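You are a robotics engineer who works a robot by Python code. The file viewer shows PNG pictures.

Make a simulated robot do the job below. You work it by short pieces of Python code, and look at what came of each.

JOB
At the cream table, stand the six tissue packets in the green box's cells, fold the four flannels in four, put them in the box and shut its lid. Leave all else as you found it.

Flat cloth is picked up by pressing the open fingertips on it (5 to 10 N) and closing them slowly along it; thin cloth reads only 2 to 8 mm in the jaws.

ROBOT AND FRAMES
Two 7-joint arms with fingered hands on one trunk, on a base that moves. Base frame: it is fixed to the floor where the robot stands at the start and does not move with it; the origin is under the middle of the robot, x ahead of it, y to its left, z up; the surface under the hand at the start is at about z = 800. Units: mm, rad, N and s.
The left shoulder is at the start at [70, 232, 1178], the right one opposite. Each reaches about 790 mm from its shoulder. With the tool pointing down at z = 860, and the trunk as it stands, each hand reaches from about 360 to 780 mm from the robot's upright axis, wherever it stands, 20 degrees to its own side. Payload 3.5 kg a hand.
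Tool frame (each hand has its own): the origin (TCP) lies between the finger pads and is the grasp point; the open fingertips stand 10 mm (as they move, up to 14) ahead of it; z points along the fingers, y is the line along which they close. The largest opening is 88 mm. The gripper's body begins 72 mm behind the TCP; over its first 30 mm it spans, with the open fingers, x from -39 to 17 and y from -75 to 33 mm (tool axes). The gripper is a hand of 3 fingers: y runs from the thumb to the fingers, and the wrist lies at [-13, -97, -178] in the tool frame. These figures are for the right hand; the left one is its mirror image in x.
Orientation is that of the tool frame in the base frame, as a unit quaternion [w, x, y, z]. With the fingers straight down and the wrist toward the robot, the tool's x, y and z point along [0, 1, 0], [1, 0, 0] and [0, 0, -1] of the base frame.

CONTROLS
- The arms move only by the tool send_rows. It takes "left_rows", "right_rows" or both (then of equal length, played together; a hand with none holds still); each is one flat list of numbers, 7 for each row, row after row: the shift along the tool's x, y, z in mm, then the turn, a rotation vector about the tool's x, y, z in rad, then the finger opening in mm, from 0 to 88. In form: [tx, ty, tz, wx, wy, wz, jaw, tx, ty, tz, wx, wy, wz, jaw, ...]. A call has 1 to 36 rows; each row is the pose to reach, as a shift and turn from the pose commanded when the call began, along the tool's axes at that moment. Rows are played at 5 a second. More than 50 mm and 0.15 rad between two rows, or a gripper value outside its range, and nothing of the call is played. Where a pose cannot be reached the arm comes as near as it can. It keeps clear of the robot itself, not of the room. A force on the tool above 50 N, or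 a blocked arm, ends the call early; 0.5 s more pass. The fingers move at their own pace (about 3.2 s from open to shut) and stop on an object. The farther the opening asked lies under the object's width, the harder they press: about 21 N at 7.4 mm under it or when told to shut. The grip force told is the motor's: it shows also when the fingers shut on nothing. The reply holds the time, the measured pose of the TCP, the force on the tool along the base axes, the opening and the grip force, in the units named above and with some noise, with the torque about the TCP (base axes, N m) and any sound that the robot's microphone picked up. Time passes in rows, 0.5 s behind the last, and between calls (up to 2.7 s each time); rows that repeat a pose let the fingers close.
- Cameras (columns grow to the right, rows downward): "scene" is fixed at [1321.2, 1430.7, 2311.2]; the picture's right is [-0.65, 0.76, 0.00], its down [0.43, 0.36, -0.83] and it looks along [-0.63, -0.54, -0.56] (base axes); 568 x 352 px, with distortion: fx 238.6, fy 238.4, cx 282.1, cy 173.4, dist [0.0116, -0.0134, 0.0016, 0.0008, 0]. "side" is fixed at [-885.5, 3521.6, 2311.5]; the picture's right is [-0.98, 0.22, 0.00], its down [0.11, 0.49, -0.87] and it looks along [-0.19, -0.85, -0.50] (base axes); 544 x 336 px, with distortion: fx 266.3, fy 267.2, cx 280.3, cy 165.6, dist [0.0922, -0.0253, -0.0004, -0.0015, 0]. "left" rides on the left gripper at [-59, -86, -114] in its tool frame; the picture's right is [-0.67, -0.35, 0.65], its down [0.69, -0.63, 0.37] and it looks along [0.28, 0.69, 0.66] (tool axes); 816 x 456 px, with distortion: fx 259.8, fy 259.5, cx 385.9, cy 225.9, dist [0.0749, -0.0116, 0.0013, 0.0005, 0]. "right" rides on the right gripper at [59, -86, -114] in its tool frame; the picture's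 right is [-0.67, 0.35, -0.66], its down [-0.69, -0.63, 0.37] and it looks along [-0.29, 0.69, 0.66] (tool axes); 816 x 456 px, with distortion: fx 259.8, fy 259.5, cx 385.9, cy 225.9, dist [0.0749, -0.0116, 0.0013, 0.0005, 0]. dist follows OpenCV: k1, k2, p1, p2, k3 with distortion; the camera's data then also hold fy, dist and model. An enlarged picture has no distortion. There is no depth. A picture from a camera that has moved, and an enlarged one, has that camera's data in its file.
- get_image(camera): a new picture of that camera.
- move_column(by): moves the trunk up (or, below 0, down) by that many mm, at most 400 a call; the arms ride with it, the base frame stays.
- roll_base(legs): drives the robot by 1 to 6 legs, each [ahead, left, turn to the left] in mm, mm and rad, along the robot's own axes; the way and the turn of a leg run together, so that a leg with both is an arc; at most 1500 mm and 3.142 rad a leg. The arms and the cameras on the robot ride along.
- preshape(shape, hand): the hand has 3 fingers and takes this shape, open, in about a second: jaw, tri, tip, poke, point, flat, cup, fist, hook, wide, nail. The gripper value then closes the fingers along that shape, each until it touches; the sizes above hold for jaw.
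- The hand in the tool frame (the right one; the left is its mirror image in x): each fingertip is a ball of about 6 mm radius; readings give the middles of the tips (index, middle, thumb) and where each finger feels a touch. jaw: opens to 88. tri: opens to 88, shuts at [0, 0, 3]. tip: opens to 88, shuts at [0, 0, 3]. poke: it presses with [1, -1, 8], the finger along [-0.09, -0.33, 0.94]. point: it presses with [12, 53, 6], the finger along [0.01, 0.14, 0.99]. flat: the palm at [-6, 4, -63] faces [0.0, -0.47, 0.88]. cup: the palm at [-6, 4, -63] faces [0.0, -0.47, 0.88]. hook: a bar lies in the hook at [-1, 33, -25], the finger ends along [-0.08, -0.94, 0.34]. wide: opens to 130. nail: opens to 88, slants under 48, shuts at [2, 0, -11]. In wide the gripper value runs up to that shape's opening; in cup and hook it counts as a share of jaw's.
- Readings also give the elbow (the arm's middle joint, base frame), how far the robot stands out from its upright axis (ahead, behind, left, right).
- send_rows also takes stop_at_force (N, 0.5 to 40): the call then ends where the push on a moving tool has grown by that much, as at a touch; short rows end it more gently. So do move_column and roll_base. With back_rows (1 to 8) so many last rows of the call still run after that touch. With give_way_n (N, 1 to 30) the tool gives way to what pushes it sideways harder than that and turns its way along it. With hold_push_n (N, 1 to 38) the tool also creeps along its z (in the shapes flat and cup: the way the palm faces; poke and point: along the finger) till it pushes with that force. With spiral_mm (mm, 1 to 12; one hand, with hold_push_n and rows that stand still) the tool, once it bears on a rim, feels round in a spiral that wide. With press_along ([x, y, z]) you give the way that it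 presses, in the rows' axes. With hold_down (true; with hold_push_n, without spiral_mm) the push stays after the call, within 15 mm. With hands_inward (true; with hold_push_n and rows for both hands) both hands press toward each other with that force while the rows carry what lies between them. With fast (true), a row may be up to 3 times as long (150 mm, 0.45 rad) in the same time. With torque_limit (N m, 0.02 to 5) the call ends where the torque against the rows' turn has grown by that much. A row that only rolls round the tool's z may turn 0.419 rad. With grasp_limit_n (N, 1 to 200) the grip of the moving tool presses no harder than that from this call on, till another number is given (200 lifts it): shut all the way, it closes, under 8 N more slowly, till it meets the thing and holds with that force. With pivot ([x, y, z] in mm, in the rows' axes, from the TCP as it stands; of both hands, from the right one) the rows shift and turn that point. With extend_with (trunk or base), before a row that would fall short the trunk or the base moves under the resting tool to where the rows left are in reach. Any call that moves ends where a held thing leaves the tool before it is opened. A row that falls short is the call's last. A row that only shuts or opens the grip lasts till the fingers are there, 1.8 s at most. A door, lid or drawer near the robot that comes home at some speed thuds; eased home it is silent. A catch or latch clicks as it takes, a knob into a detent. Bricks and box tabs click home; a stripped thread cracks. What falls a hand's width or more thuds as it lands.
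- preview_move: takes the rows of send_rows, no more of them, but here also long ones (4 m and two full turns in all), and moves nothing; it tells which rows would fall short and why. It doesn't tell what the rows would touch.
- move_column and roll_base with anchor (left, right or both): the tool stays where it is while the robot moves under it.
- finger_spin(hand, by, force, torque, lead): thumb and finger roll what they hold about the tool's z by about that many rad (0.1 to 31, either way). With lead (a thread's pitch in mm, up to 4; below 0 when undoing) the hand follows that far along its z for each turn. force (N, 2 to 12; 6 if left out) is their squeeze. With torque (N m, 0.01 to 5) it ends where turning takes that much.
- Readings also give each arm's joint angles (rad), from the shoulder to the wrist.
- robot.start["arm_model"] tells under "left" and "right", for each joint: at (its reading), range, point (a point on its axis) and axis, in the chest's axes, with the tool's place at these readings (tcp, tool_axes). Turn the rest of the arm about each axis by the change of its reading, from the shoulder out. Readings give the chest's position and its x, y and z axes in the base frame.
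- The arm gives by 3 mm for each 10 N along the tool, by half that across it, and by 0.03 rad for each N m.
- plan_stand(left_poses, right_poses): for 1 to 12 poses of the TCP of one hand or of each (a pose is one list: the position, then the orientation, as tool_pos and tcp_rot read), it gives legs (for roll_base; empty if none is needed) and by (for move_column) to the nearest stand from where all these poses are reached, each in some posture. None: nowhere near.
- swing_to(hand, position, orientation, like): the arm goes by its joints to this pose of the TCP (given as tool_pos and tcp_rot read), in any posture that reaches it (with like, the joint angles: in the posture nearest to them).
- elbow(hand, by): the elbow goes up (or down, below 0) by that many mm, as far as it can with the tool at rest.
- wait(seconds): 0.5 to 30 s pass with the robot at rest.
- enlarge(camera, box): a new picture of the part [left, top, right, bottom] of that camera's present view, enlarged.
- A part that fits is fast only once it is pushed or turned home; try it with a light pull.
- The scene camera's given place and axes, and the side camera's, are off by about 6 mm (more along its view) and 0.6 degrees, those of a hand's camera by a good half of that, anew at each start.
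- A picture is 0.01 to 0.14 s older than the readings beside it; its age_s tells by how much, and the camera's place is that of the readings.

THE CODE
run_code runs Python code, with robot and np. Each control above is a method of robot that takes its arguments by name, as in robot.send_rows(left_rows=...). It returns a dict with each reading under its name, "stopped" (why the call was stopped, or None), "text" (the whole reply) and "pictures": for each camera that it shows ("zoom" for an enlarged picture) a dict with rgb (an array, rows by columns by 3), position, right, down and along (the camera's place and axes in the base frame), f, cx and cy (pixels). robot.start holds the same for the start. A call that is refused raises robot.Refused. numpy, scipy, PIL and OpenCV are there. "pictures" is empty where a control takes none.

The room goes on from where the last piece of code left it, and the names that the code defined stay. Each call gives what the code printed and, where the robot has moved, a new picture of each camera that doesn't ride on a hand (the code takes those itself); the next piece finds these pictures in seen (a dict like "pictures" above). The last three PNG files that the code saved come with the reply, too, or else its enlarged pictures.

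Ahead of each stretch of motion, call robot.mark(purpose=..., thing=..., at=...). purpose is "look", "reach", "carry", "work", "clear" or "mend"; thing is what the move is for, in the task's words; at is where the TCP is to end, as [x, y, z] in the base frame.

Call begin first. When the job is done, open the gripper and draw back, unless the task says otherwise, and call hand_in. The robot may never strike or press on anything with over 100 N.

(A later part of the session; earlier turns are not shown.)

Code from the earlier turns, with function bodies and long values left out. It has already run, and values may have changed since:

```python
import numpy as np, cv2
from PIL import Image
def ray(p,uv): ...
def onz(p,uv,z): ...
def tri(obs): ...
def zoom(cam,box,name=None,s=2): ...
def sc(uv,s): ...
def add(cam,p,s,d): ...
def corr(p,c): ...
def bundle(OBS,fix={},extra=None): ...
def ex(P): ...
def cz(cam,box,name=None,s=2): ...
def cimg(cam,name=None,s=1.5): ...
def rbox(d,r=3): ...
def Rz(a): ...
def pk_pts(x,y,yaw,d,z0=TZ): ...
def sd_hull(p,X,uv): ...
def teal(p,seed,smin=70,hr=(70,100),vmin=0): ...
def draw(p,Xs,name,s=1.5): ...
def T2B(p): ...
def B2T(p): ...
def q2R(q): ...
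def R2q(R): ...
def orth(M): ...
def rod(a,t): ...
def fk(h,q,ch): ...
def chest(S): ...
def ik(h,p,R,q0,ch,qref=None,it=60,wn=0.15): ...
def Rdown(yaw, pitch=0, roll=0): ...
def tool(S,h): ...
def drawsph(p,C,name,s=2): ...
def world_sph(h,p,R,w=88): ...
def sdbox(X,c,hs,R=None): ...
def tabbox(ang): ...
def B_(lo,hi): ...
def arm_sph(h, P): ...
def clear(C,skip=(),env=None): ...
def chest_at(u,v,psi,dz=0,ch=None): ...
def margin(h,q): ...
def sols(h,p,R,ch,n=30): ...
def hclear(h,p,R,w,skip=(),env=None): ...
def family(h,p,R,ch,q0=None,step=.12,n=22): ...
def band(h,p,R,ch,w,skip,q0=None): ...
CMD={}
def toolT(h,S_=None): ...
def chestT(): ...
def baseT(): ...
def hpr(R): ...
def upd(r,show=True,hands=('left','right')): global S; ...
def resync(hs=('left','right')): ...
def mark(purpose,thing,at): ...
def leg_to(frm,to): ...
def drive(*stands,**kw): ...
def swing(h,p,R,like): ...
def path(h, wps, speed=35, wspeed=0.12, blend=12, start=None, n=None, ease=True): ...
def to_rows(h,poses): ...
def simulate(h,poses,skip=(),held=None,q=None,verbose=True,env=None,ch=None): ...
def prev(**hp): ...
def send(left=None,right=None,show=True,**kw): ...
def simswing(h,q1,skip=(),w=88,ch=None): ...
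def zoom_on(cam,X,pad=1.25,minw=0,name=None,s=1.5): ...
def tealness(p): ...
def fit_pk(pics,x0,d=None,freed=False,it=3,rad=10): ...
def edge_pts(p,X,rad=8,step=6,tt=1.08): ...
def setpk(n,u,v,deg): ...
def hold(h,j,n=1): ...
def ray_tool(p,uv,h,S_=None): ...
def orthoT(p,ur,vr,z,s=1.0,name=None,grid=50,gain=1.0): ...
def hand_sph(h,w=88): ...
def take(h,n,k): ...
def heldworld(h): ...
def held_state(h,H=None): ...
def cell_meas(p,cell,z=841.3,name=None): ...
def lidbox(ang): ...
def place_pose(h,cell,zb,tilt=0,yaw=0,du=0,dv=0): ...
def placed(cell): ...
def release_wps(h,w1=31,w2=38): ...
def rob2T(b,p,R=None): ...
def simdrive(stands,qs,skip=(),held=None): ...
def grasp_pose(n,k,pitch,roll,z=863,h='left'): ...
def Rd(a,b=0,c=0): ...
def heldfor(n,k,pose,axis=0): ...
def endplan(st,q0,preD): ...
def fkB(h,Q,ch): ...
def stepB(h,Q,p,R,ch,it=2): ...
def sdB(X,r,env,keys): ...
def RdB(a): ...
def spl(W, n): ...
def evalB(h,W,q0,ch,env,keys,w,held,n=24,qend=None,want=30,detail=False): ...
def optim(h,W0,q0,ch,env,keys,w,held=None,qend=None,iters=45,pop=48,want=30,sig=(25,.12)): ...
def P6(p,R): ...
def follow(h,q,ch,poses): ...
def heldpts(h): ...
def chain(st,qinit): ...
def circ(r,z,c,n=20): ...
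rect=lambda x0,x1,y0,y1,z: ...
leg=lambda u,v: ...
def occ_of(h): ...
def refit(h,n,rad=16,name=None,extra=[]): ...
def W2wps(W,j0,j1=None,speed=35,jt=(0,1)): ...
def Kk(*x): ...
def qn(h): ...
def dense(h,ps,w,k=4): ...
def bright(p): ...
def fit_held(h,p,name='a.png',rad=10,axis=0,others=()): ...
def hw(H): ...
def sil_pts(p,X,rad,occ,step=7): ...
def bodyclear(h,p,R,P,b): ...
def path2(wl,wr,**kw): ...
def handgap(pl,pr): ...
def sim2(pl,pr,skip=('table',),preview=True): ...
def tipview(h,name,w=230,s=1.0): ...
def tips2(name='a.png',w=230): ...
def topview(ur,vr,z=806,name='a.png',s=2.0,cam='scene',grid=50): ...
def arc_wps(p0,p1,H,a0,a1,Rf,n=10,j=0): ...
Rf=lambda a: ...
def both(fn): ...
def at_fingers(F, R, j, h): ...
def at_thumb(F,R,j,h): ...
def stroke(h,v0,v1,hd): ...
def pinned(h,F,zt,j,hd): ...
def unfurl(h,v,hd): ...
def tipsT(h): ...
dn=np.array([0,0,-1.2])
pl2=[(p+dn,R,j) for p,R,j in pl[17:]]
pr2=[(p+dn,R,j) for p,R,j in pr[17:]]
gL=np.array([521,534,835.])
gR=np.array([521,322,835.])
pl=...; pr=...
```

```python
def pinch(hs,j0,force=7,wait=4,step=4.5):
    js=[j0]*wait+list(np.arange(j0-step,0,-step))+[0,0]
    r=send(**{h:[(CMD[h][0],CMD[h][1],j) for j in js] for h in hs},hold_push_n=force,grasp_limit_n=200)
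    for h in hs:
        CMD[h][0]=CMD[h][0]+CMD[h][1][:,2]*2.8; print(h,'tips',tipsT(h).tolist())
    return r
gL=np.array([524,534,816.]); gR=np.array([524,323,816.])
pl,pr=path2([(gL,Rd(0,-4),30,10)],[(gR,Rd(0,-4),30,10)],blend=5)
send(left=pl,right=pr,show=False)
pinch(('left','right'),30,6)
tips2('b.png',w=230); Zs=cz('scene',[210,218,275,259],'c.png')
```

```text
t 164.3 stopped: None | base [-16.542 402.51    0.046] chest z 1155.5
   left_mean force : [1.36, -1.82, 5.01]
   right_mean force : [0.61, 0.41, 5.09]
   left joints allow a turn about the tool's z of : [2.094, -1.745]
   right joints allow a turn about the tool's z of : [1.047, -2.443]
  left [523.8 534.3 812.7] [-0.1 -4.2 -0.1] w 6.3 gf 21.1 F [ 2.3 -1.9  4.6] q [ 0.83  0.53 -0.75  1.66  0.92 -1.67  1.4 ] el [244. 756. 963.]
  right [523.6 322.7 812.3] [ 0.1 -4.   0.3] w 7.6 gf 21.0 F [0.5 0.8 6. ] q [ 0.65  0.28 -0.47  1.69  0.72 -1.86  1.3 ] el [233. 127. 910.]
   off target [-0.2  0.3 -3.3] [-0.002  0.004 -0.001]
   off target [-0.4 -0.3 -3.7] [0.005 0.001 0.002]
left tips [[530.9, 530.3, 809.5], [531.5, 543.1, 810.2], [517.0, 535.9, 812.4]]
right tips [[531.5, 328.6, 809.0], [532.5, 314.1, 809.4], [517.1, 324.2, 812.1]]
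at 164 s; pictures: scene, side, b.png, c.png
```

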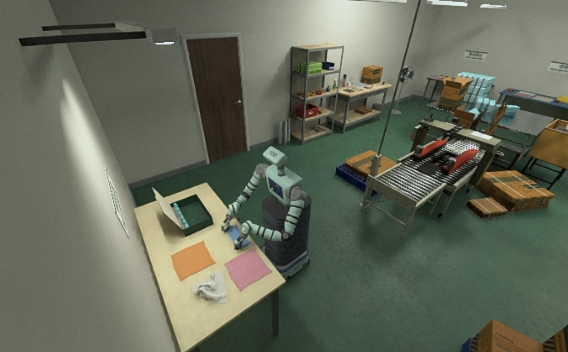

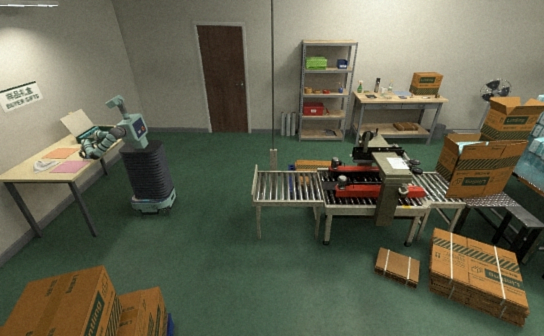

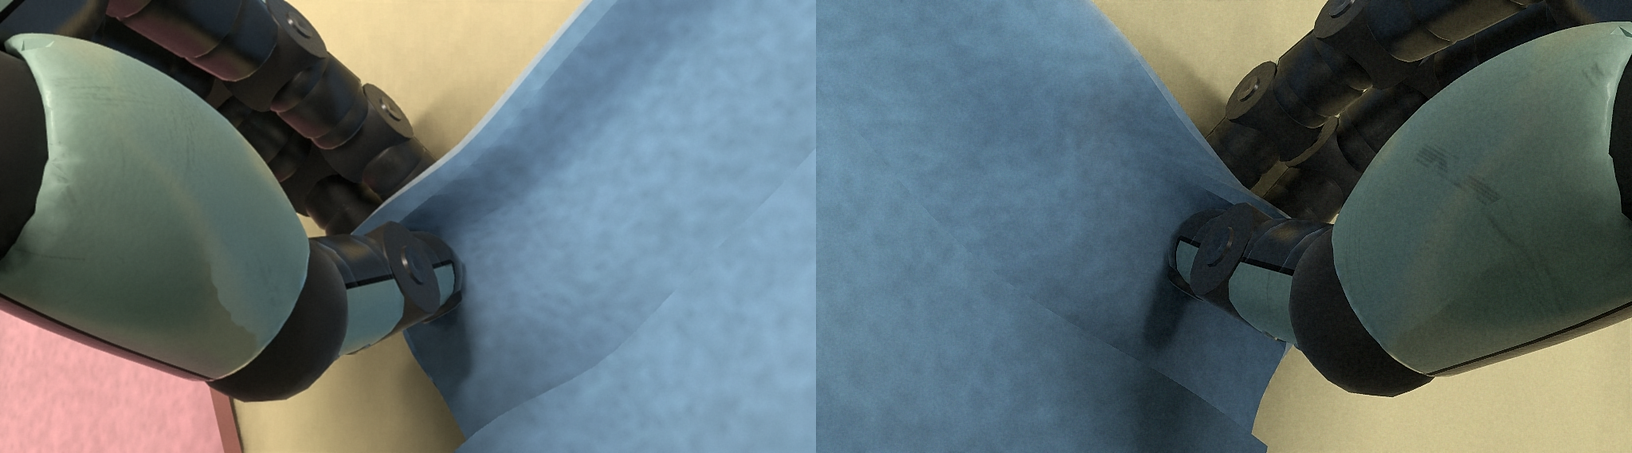

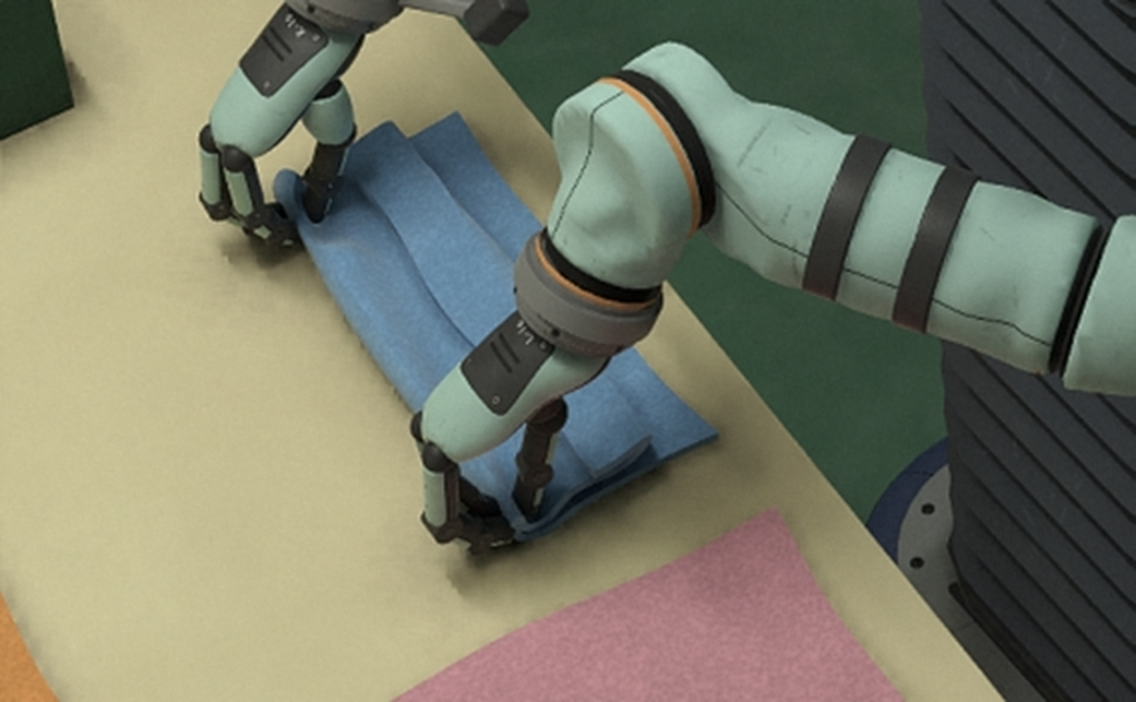

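```python
pl,pr=path2([(CMD['left'][0]+[0,0,25],None,0,10),(np.array([540,536,940.]),Rd(0,0),0,20)],[(CMD['right'][0]+[0,0,25],None,0,10),(np.array([540,321.5,940.]),Rd(0,0),0,20)],blend=8)
if sim2(pl,pr):
    send(left=pl,right=pr)
    a=cimg('left');b=cimg('right'); Image.fromarray(np.hstack([a['rgb'],b['rgb']])).save('a.png'); Zs=cz('scene',[200,210,275,257],'b.png'); Zs=cz('side',[55,120,125,163],'c.png')
```

```text
sim left: n=9 hand (306.8, 'bl', 21, 0) arm (390.1, 'bl', 10, 0) held (1000000000.0,) ikerr 0.0 margin 0.74 q [ 1.    0.57 -0.62  1.78  1.17 -1.98  1.52] el [ 279.  758. 1009.]
sim right: n=9 hand (115.9, 'bf', 16, 0) arm (175.6, 'bf', 10, 0) held (1000000000.0,) ikerr 0.0 margin 0.59 q [ 0.83  0.21 -0.29  1.8   0.92 -2.27  1.39] el [273. 159. 941.]
hand gap 45
['every row is in reach']
t 167.2 stopped: None | base [-16.542 402.51    0.046] chest z 1155.3
   left joints allow a turn about the tool's z of : [2.618, -0.698]
   right joints allow a turn about the tool's z of : [1.047, -2.793]
  left [540.4 535.7 940.8] [ 0.  -0.1  0.2] w 2.9 gf 21.2 F [ 1.6 -1.2 -0.5] q [ 1.    0.57 -0.61  1.79  1.18 -2.    1.53] el [ 279.  757. 1009.]
  right [539.8 321.5 941.6] [-0.2 -0.  -0.4] w 3.6 gf 21.4 F [ 0.3  1.9 -1.1] q [ 0.83  0.22 -0.3   1.82  0.95 -2.31  1.43] el [275. 157. 943.]
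   off target [ 0.4 -0.3  0.8] [0.004 0.002 0.001]
   off target [-0.2  0.   1.6] [-0.007  0.001 -0.004]
at 168 s; pictures: scene, side, a.png, b.png, c.png
```

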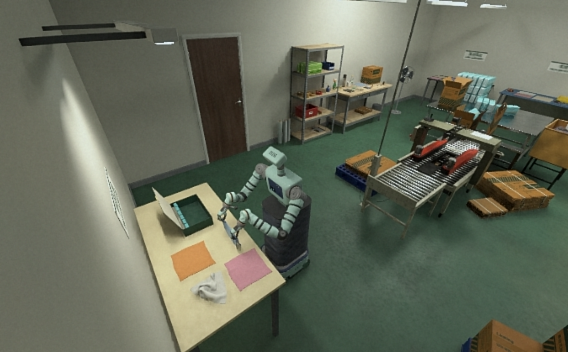

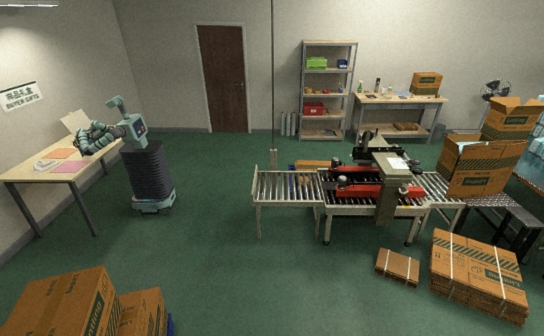

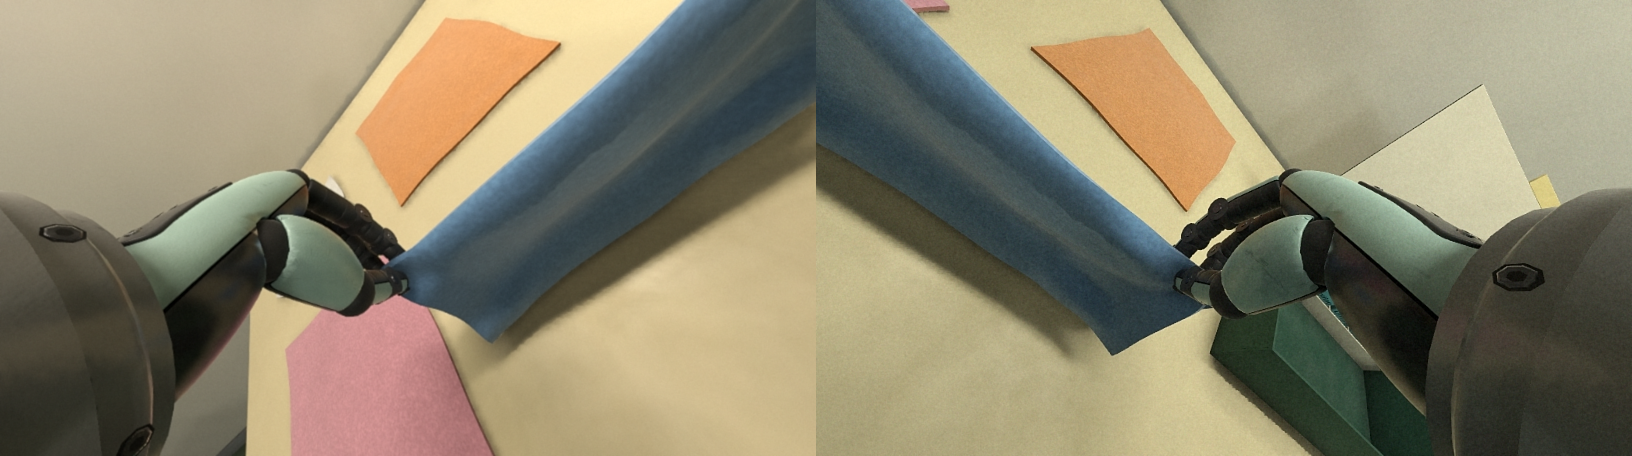

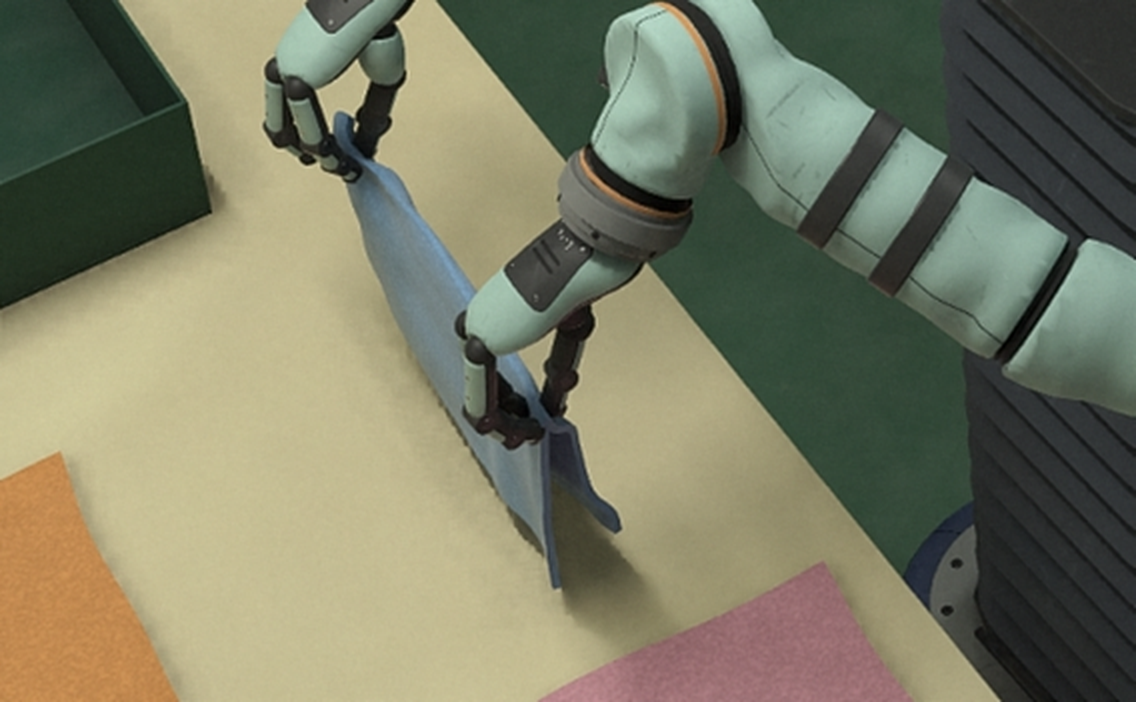

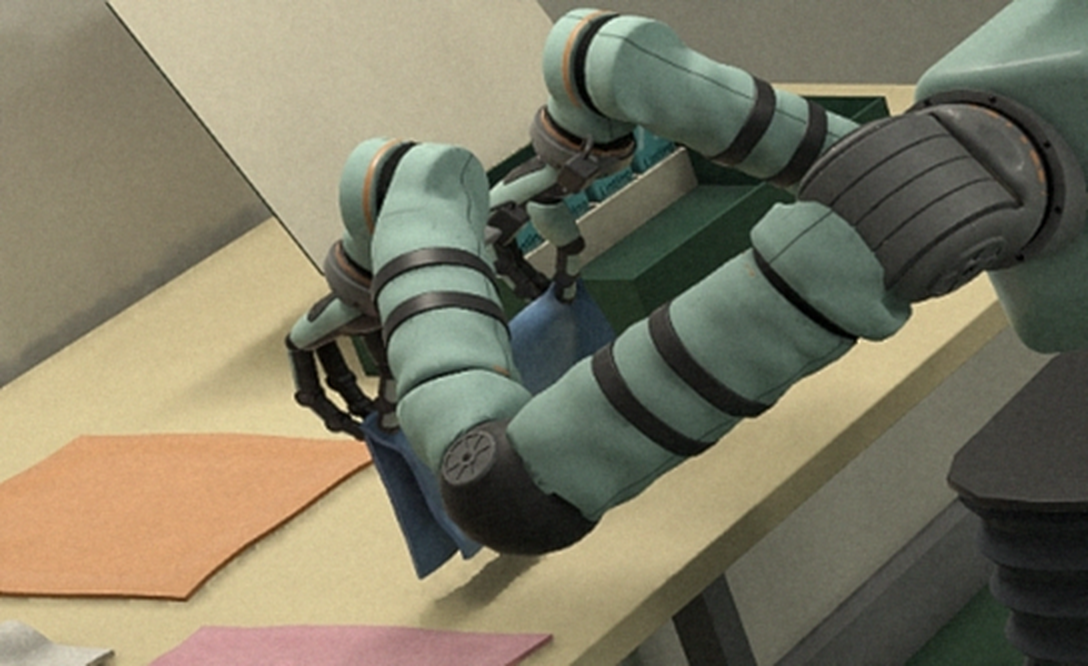

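```python
Za=cz('scene',[200,210,275,257]); Zb=cz('side',[55,120,125,163])
for n,o in {'far':[(Za,sc((557,588),2)),(Zb,sc((420,578),2))],'near':[(Za,sc((619,531),2)),(Zb,sc((468,557),2)),(a,(493,343))]}.items():
    X,e=tri(o); print(n,B2T(X).round(),e)
print(B2T(onz(b,[(1113-816,355)],835)).round())
```

```text
far [548. 544. 820.] [0.1 0.1]
near [510. 542. 835.] [1.3 1.2 1.4]
[[513. 295. 835.]]
at 170 s; pictures: 320_zoom.png, 321_zoom.png
```

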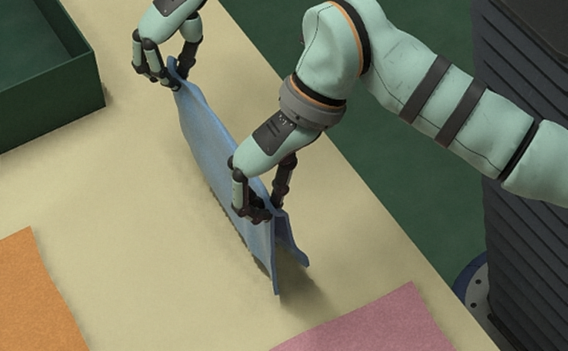

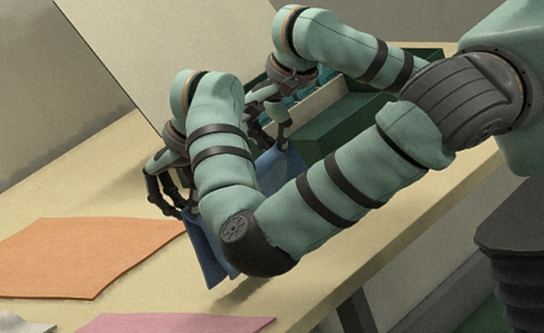

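```python
def lay(v,hd=0):
    return [(np.array([470,v,945.]),Rd(0,5),0,16),(np.array([428,v,936.]),Rd(0,8),0,12),(np.array([455,v,919.]),Rd(0,5),0,12),(np.array([540,v,838.]),Rd(0,-10),0,16),(np.array([560,v,821.]),Rd(0,-15),0,10)]
pl,pr=path2(lay(536),lay(321.5),blend=8)
if sim2(pl,pr,skip=()):
    mark('work','blue flannel',[560,321,821])
    send(left=pl,right=pr)
    tips2('a.png',w=400); Zs=cz('scene',[200,218,275,265],'b.png'); p_=topview((380,600),(260,580),z=810,s=3,grid=20,name='c.png')
```

```text
sim left: n=22 hand (7.7, 'table', 0, 21) arm (158.6, 'table', 7, 21) held (1000000000.0,) ikerr 0.0 margin 0.22 q [ 1.    0.45 -0.72  1.32  1.15 -1.72  1.26] el [285. 723. 994.]
sim right: n=22 hand (7.7, 'table', 0, 21) arm (130.6, 'table', 6, 20) held (1000000000.0,) ikerr 0.0 margin 0.23 q [ 0.86  0.26 -0.41  1.37  0.94 -1.93  1.25] el [283. 149. 950.]
hand gap 46
['every row is in reach']
t 175.1 stopped: None | base [-16.542 402.51    0.046] chest z 1155.8
   left joints allow a turn about the tool's z of : [1.396, -1.222]
   right joints allow a turn about the tool's z of : [1.396, -1.571]
  left [560.3 535.2 821.2] [  0.3 -15.1  -0.1] w 0.4 gf 21.1 F [ 1.3 -2.4  1.3] q [ 1.    0.45 -0.71  1.34  1.16 -1.74  1.27] el [283. 722. 994.]
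  right [559.7 321.1 822.8] [ -0.5 -15.4  -0.2] w 3.5 gf 21.5 F [-2.   1.5  0.5] q [ 0.86  0.26 -0.41  1.39  0.96 -1.96  1.28] el [282. 148. 951.]
   off target [ 0.3 -0.8  0.2] [-0.001  0.002  0.006]
   off target [-0.3 -0.4  1.8] [-0.004  0.008 -0.008]
at 175 s; pictures: scene, side, a.png, b.png, c.png
```

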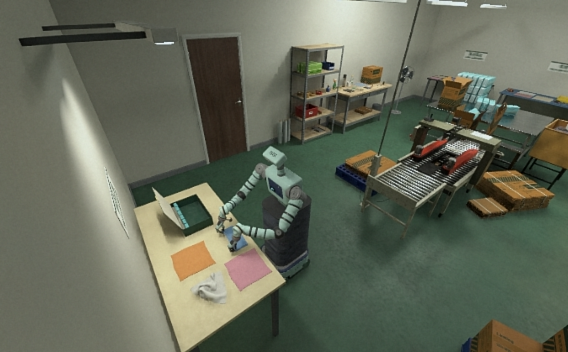

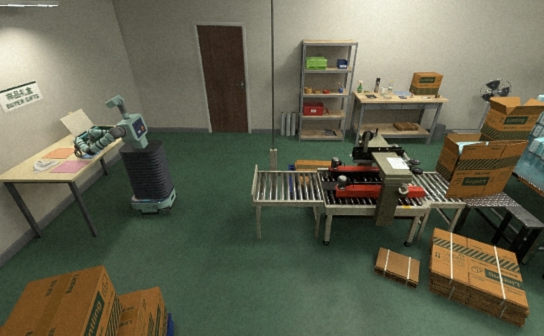

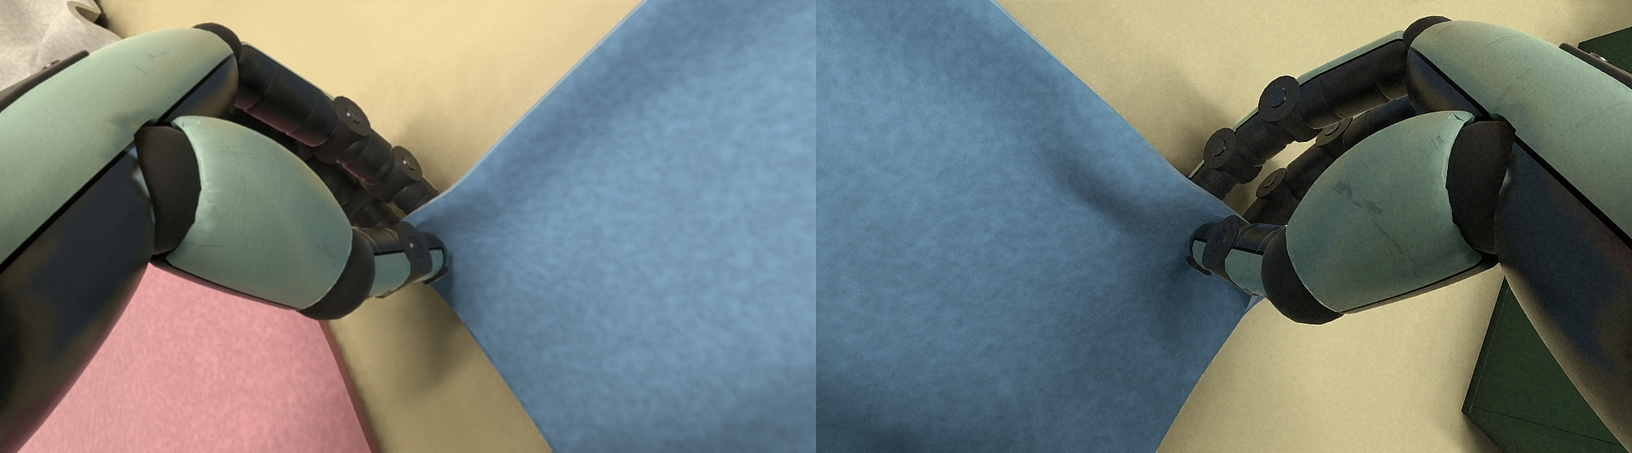

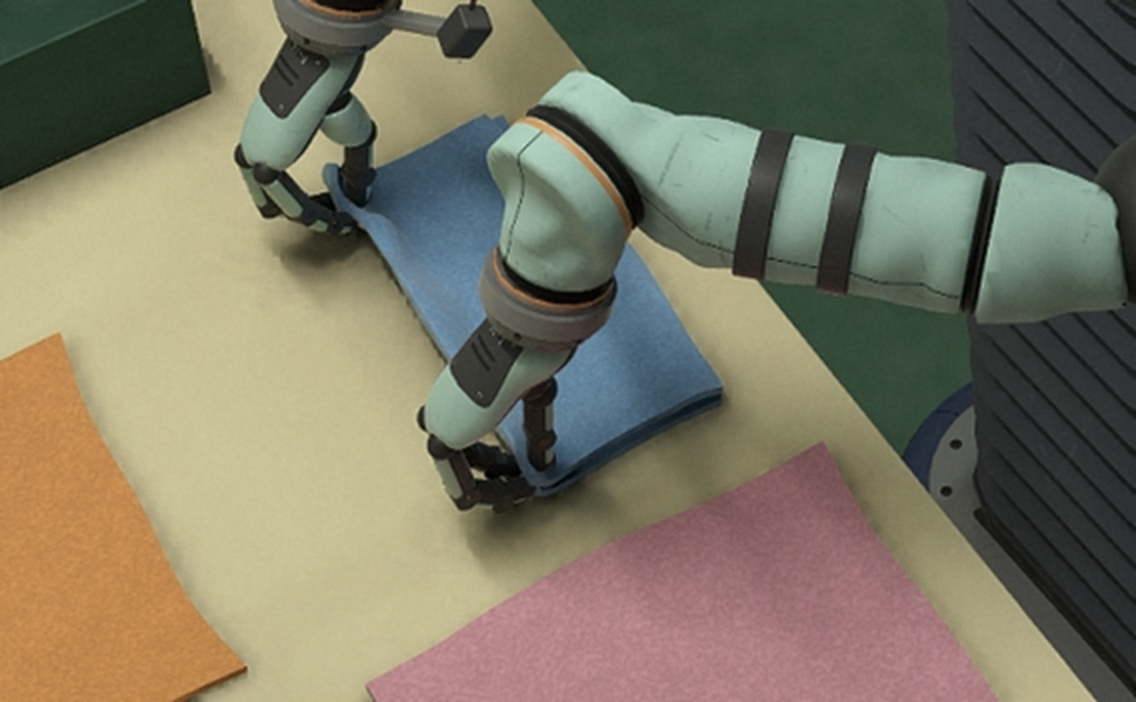

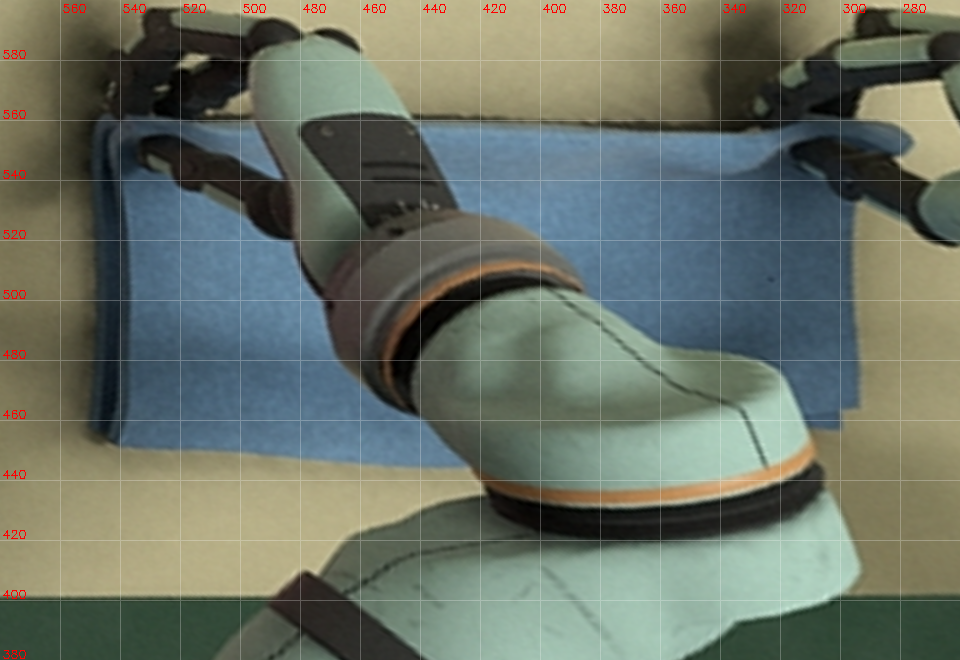

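```python
def rel(h,du=1):
    p,R,_=CMD[h]; return [(p+[du*1,0,1],R,10),(p+[du*3,0,2],R,20),(p+[du*7,0,4],R,28)]
rl,rr=rel('left'),rel('right')
gL=np.array([470,423,850.]); gR=np.array([552,423,850.])
wl=[(rl[-1][0]+[12,0,16],None,34,10),(np.array([545,515,875.]),Rd(-30,-8),38),(np.array([478,455,872.]),Rd(-75,0),38),(gL,Rd(-90),38,18)]
wr=[(rr[-1][0]+[12,0,16],None,34,10),(np.array([572,335,875.]),Rd(30,-8),38),(np.array([560,385,872.]),Rd(75,0),38),(gR,Rd(90),38,18)]
n=max(len(path('left',wl,start=rl[-1])),len(path('right',wr,start=rr[-1])))
pl=rl+path('left',wl,start=rl[-1],n=n); pr=rr+path('right',wr,start=rr[-1],n=n)
if sim2(pl,pr,skip=()):
    mark('reach','blue flannel',gR-[0,0,36])
    send(left=pl,right=pr)
    L5=cimg('left'); R5=cimg('right')
    a=orthoT(L5,(420,600),(270,580),810,2.2,None,20); b=orthoT(R5,(420,600),(270,580),810,2.2,None,20); Image.fromarray(np.hstack([a,b])).save('b.png')
    p_=topview((400,620),(260,580),z=810,s=3,grid=20,name='c.png')
```

```text
sim left: n=20 hand (7.2, 'table', 0, 1) arm (156.1, 'table', 7, 19) held (1000000000.0,) ikerr 0.0 margin 0.81 q [ 0.96  0.41 -0.7   1.46  1.74 -1.58 -0.27] el [277. 715. 980.]
sim right: n=20 hand (7.2, 'table', 0, 1) arm (132.1, 'table', 6, 0) held (1000000000.0,) ikerr 0.0 margin 0.61 q [ 1.06  0.21 -0.41  1.03  1.61 -1.69 -0.46] el [318. 182. 994.]
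hand gap 26
['every row is in reach']
t 179.5 stopped: None | base [-16.542 402.51    0.046] chest z 1155.4
   left joints allow a turn about the tool's z of : [1.222, -2.269]
   right joints allow a turn about the tool's z of : [1.396, -0.524]
  left [470.  421.8 850.7] [-90.   -0.1  -0.1] w 37.2 gf 0.0 F [2.1 0.5 0.6] q [ 0.96  0.42 -0.71  1.48  1.74 -1.57 -0.26] el [276. 716. 982.]
  right [552.5 423.2 851. ] [89.9 -0.3  0.2] w 37.2 gf 0.1 F [0.5 0.6 1.6] q [ 1.06  0.22 -0.43  1.05  1.62 -1.69 -0.44] el [318. 179. 995.]
   off target [ 0.  -1.2  0.7] [ 0.002  0.002 -0.   ]
   off target [0.5 0.2 1. ] [-0.004  0.004 -0.002]
at 180 s; pictures: scene, side, b.png, c.png
```

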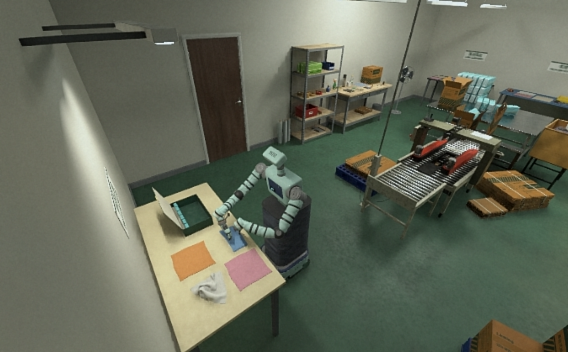

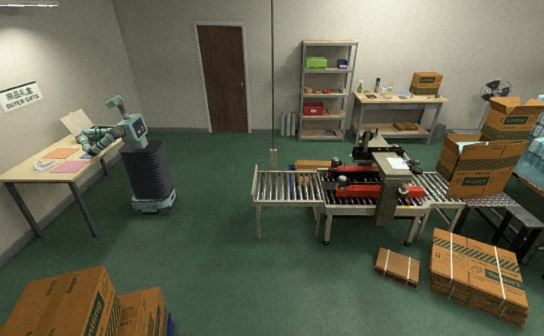

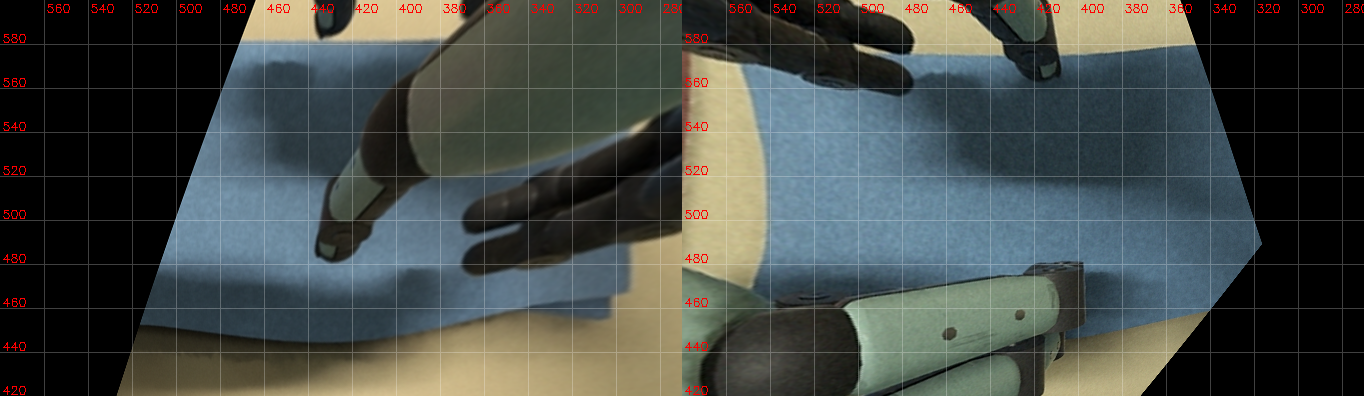

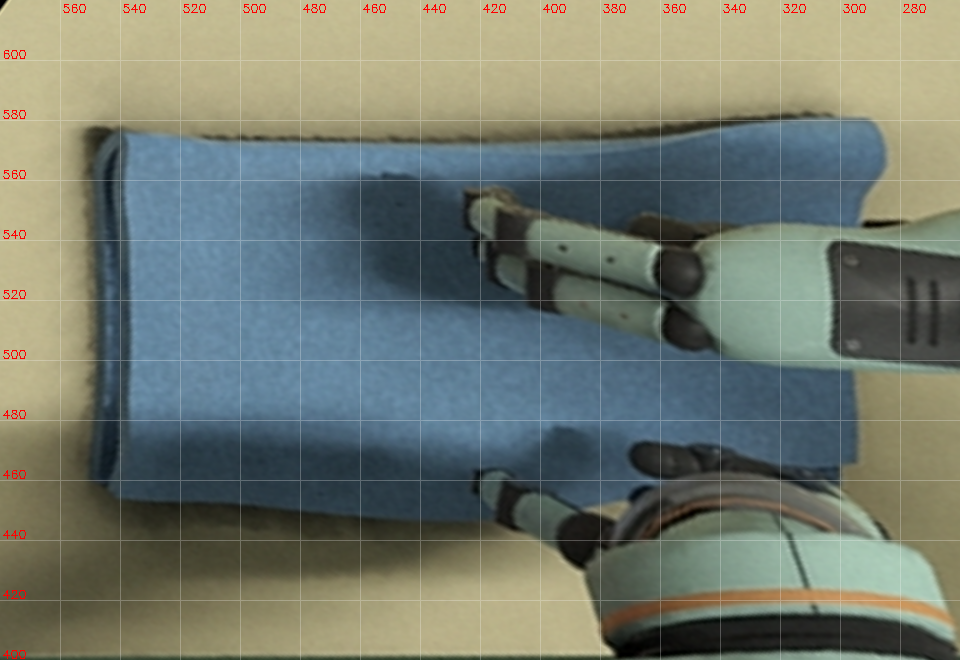

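```python
gL=np.array([475,423,818.]); gR=np.array([550,422.5,818.])
pl,pr=path2([(gL,Rd(-90),44,12)],[(gR,Rd(90),44,12)],blend=5)
mark('work','blue flannel',gR-[0,0,5])
send(left=pl,right=pr,show=False)
pinch(('left','right'),44,8)
tips2('b.png',w=300); Zs=cz('scene',[205,218,275,261],'c.png')
```

```text
t 186.0 stopped: None | base [-16.542 402.51    0.046] chest z 1155.5
   left_mean force : [1.97, -1.57, 6.68]
   right_mean force : [0.12, 0.12, 6.99]
   left joints allow a turn about the tool's z of : [1.222, -2.094]
   right joints allow a turn about the tool's z of : [1.396, -0.349]
  left [475.3 421.2 814.4] [-89.8   0.1   0.1] w 8.8 gf 20.6 F [ 4.2 -1.9  8.9] q [ 0.92  0.37 -0.71  1.38  1.68 -1.51 -0.38] el [269. 706. 969.]
  right [549.9 423.4 815.1] [89.8  0.1  0.1] w 10.1 gf 20.9 F [-2.7  0.1  8.5] q [ 1.03  0.19 -0.43  0.97  1.57 -1.6  -0.56] el [310. 184. 985.]
   off target [ 0.3 -1.8 -3.6] [-0.002 -0.002  0.004]
   off target [-0.1  0.9 -2.9] [ 0.002  0.002 -0.004]
left tips [[469.1, 413.9, 811.3], [485.0, 411.7, 812.4], [474.6, 429.4, 813.2]]
right tips [[544.9, 433.5, 811.7], [558.9, 436.1, 812.2], [547.9, 416.5, 813.9]]
at 186 s; pictures: scene, side, b.png, c.png
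```

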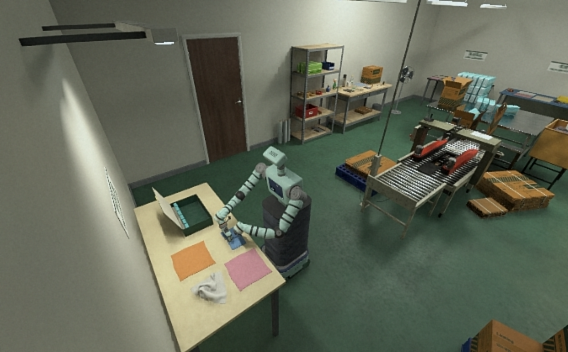

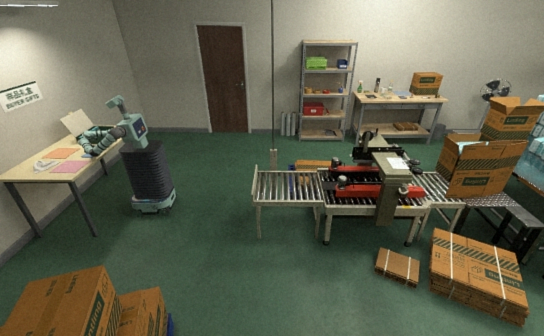

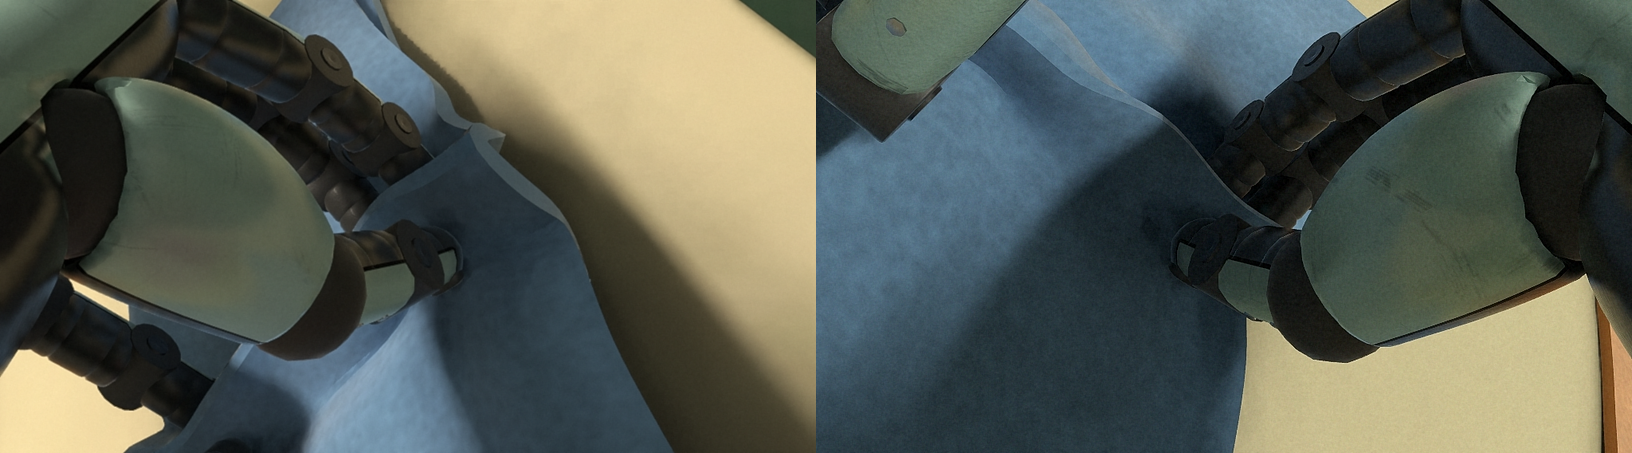

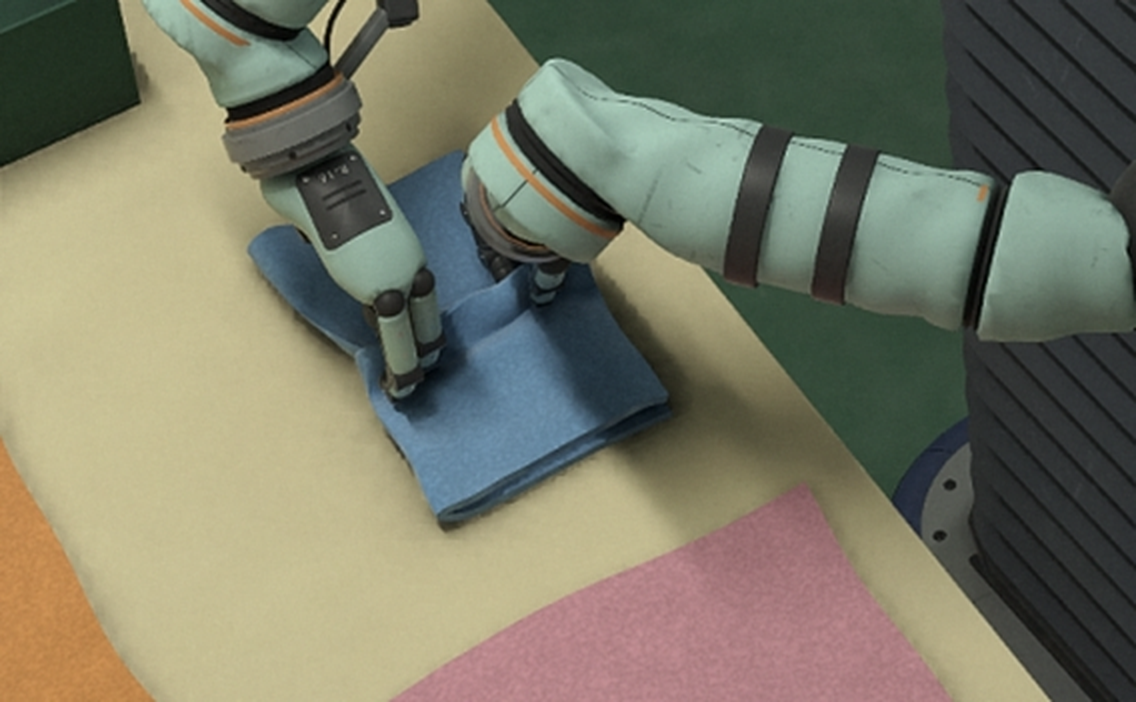

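```python
pl,pr=path2([(CMD['left'][0]+[0,0,25],None,0,8),(np.array([470,423,935.]),Rd(-90),0,16)],[(CMD['right'][0]+[0,0,25],None,0,8),(np.array([546,422.5,935.]),Rd(90),0,16)],blend=8)
if sim2(pl,pr):
    send(left=pl,right=pr)
    a=cimg('left');b=cimg('right'); Image.fromarray(np.hstack([a['rgb'],b['rgb']])).save('a.png'); Za=cz('scene',[200,210,275,257],'b.png'); Zb=cz('side',[55,120,125,163],'c.png')
```

```text
sim left: n=10 hand (219.9, 'bf', 10, 0) arm (346.0, 'bl', 10, 0) held (1000000000.0,) ikerr 0.0 margin 0.77 q [ 1.11  0.48 -0.69  1.55  1.9  -1.68 -0.09] el [ 301.  725. 1026.]
sim right: n=10 hand (132.9, 'bf', 20, 0) arm (128.9, 'bl', 9, 0) held (1000000000.0,) ikerr 0.0 margin 0.59 q [ 1.15  0.28 -0.42  1.17  1.77 -1.85 -0.22] el [ 334.  169. 1025.]
hand gap 19
['every row is in reach']
t 188.6 stopped: None | base [-16.542 402.51    0.046] chest z 1155.4
   left joints allow a turn about the tool's z of : [1.222, -2.094]
   right joints allow a turn about the tool's z of : [1.571, -0.698]
  left [471.1 424.2 934.5] [-89.7  -0.1  -0. ] w 4.3 gf 20.8 F [ 4.9 -0.3 -2.3] q [ 1.11  0.51 -0.7   1.58  1.9  -1.66 -0.08] el [ 302.  730. 1029.]
  right [545.4 422.  933.7] [89.9 -0.5 -0.1] w 6.4 gf 21.0 F [-2.8 -0.1  1.4] q [ 1.14  0.3  -0.44  1.22  1.77 -1.85 -0.19] el [ 334.  164. 1023.]
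   off target [ 1.1  1.2 -0.5] [0.002 0.    0.006]
   off target [-0.6 -0.5 -1.3] [-0.008 -0.001 -0.002]
at 190 s; pictures: scene, side, a.png, b.png, c.png
```

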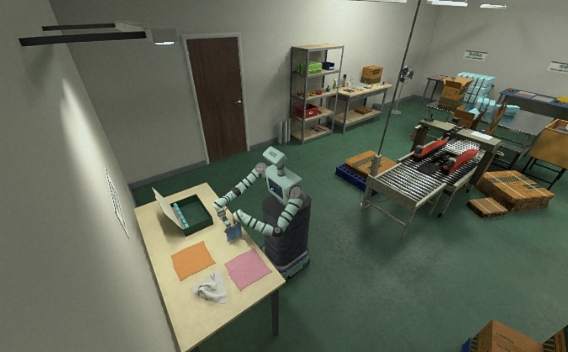

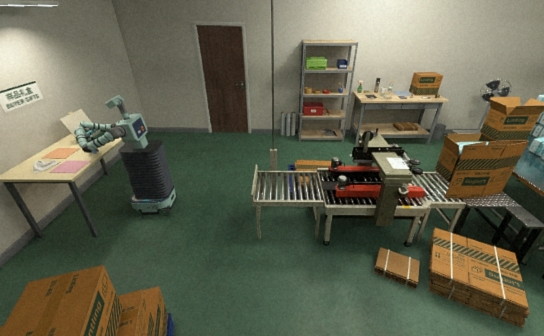

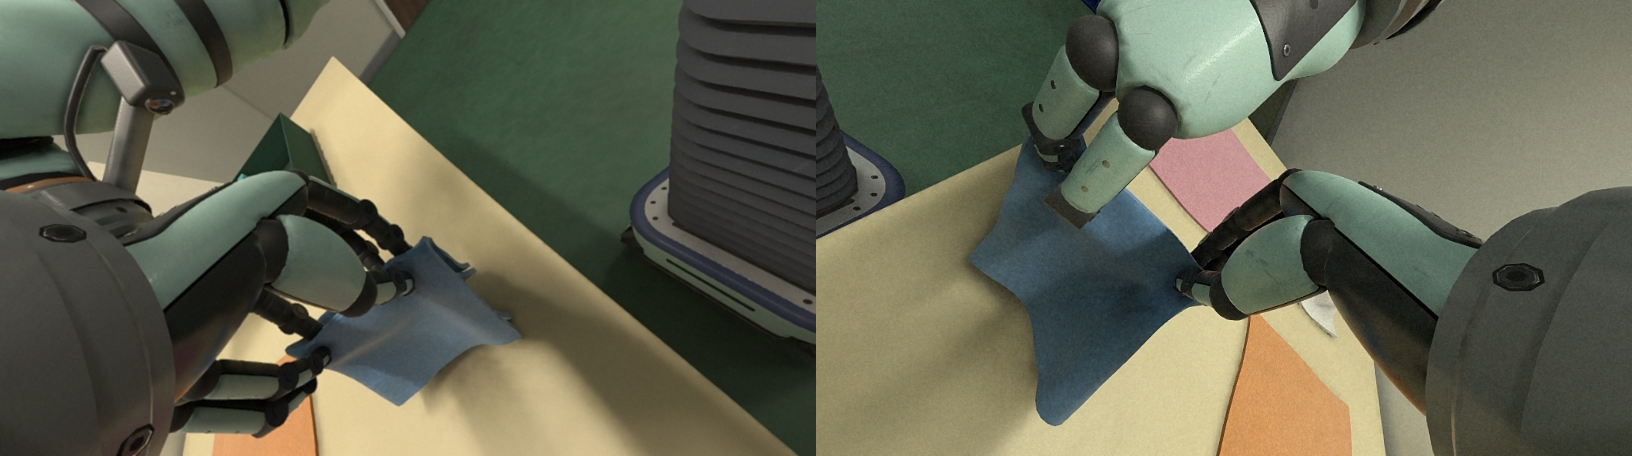

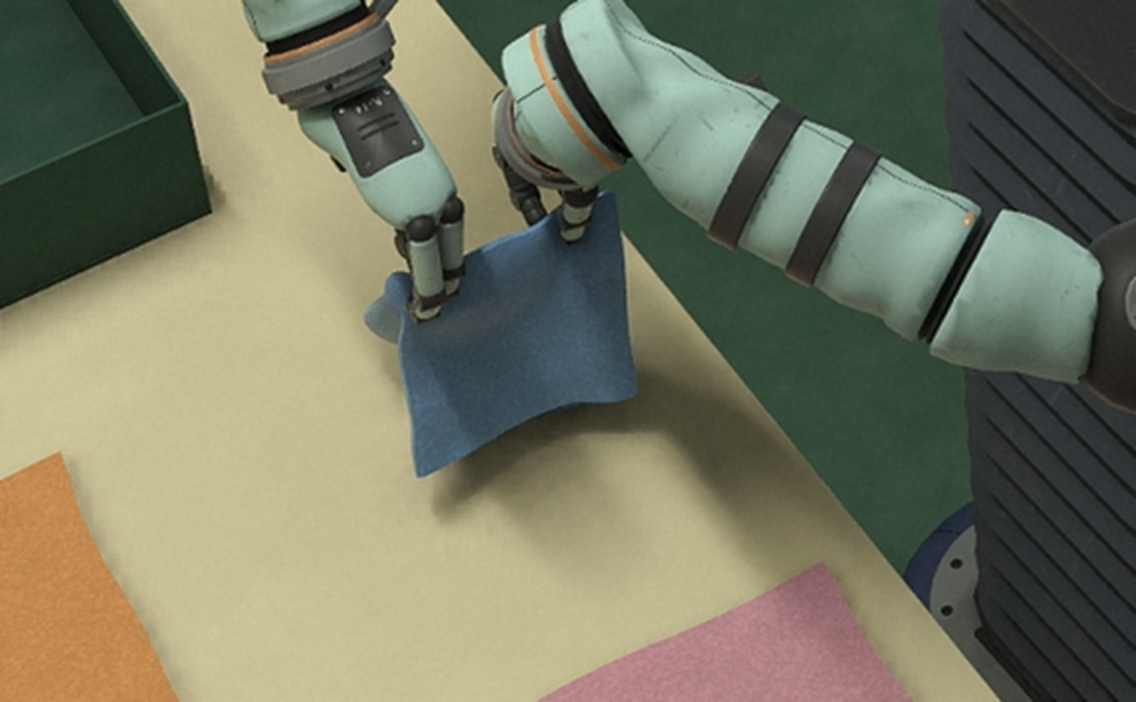

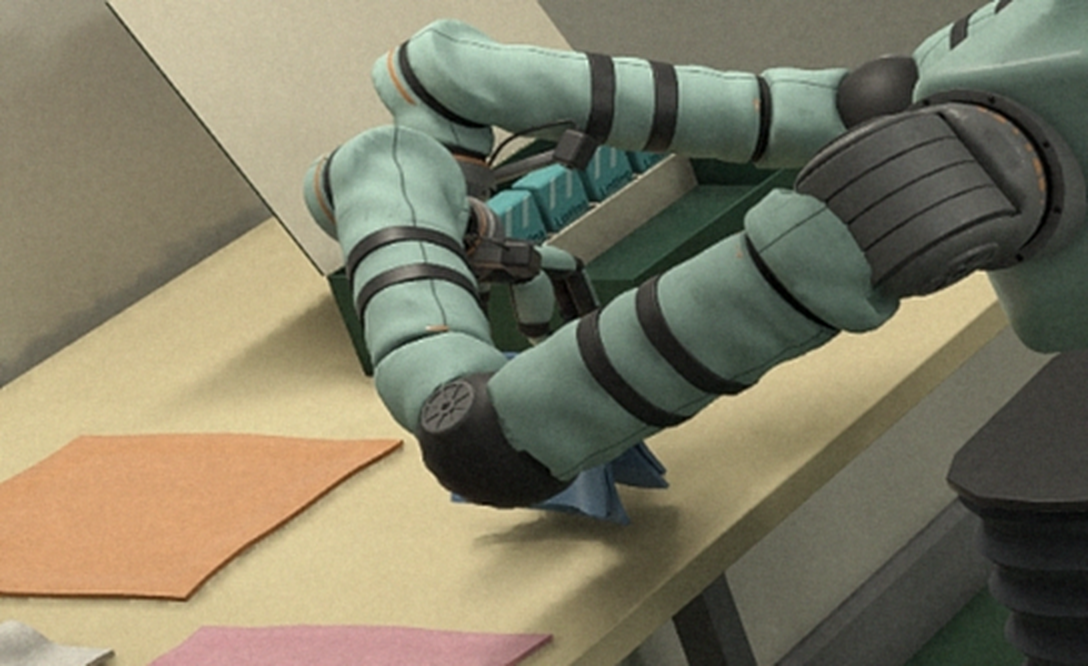

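```python
for n,o in {'Lfar':[(Za,sc((419,477),2)),(Zb,sc((452,497),2)),(a,(400,405))],'Lnear':[(Za,sc((637,395),2)),(Zb,sc((628,523),2)),(a,(521,338))],
  'Rfar':[(Za,sc((367,322),2)),(b,(1053-816,424))],'Rnear':[(b,(970-816,260)),(Zb,sc((664,472),2)),(a,(470,267))],'Rnear2':[(Zb,sc((668,487),2)),(a,(474,273))]}.items():
    X,e=tri(o); print(n,B2T(X).round(),e)
p_=cz('left',[280,210,560,420],'a.png',1.5)
```

```text
Lfar [576. 452. 835.] [2.1 2.1 3.2]
Lnear [455. 457. 819.] [1.  5.5 5.9]
Rfar [556. 345. 842.] [0.5 0.5]
Rnear [455. 394. 827.] [2.1 1.9 3.1]
Rnear2 [456. 397. 818.] [2.4 2.4]
at 190 s; pictures: a.png
```

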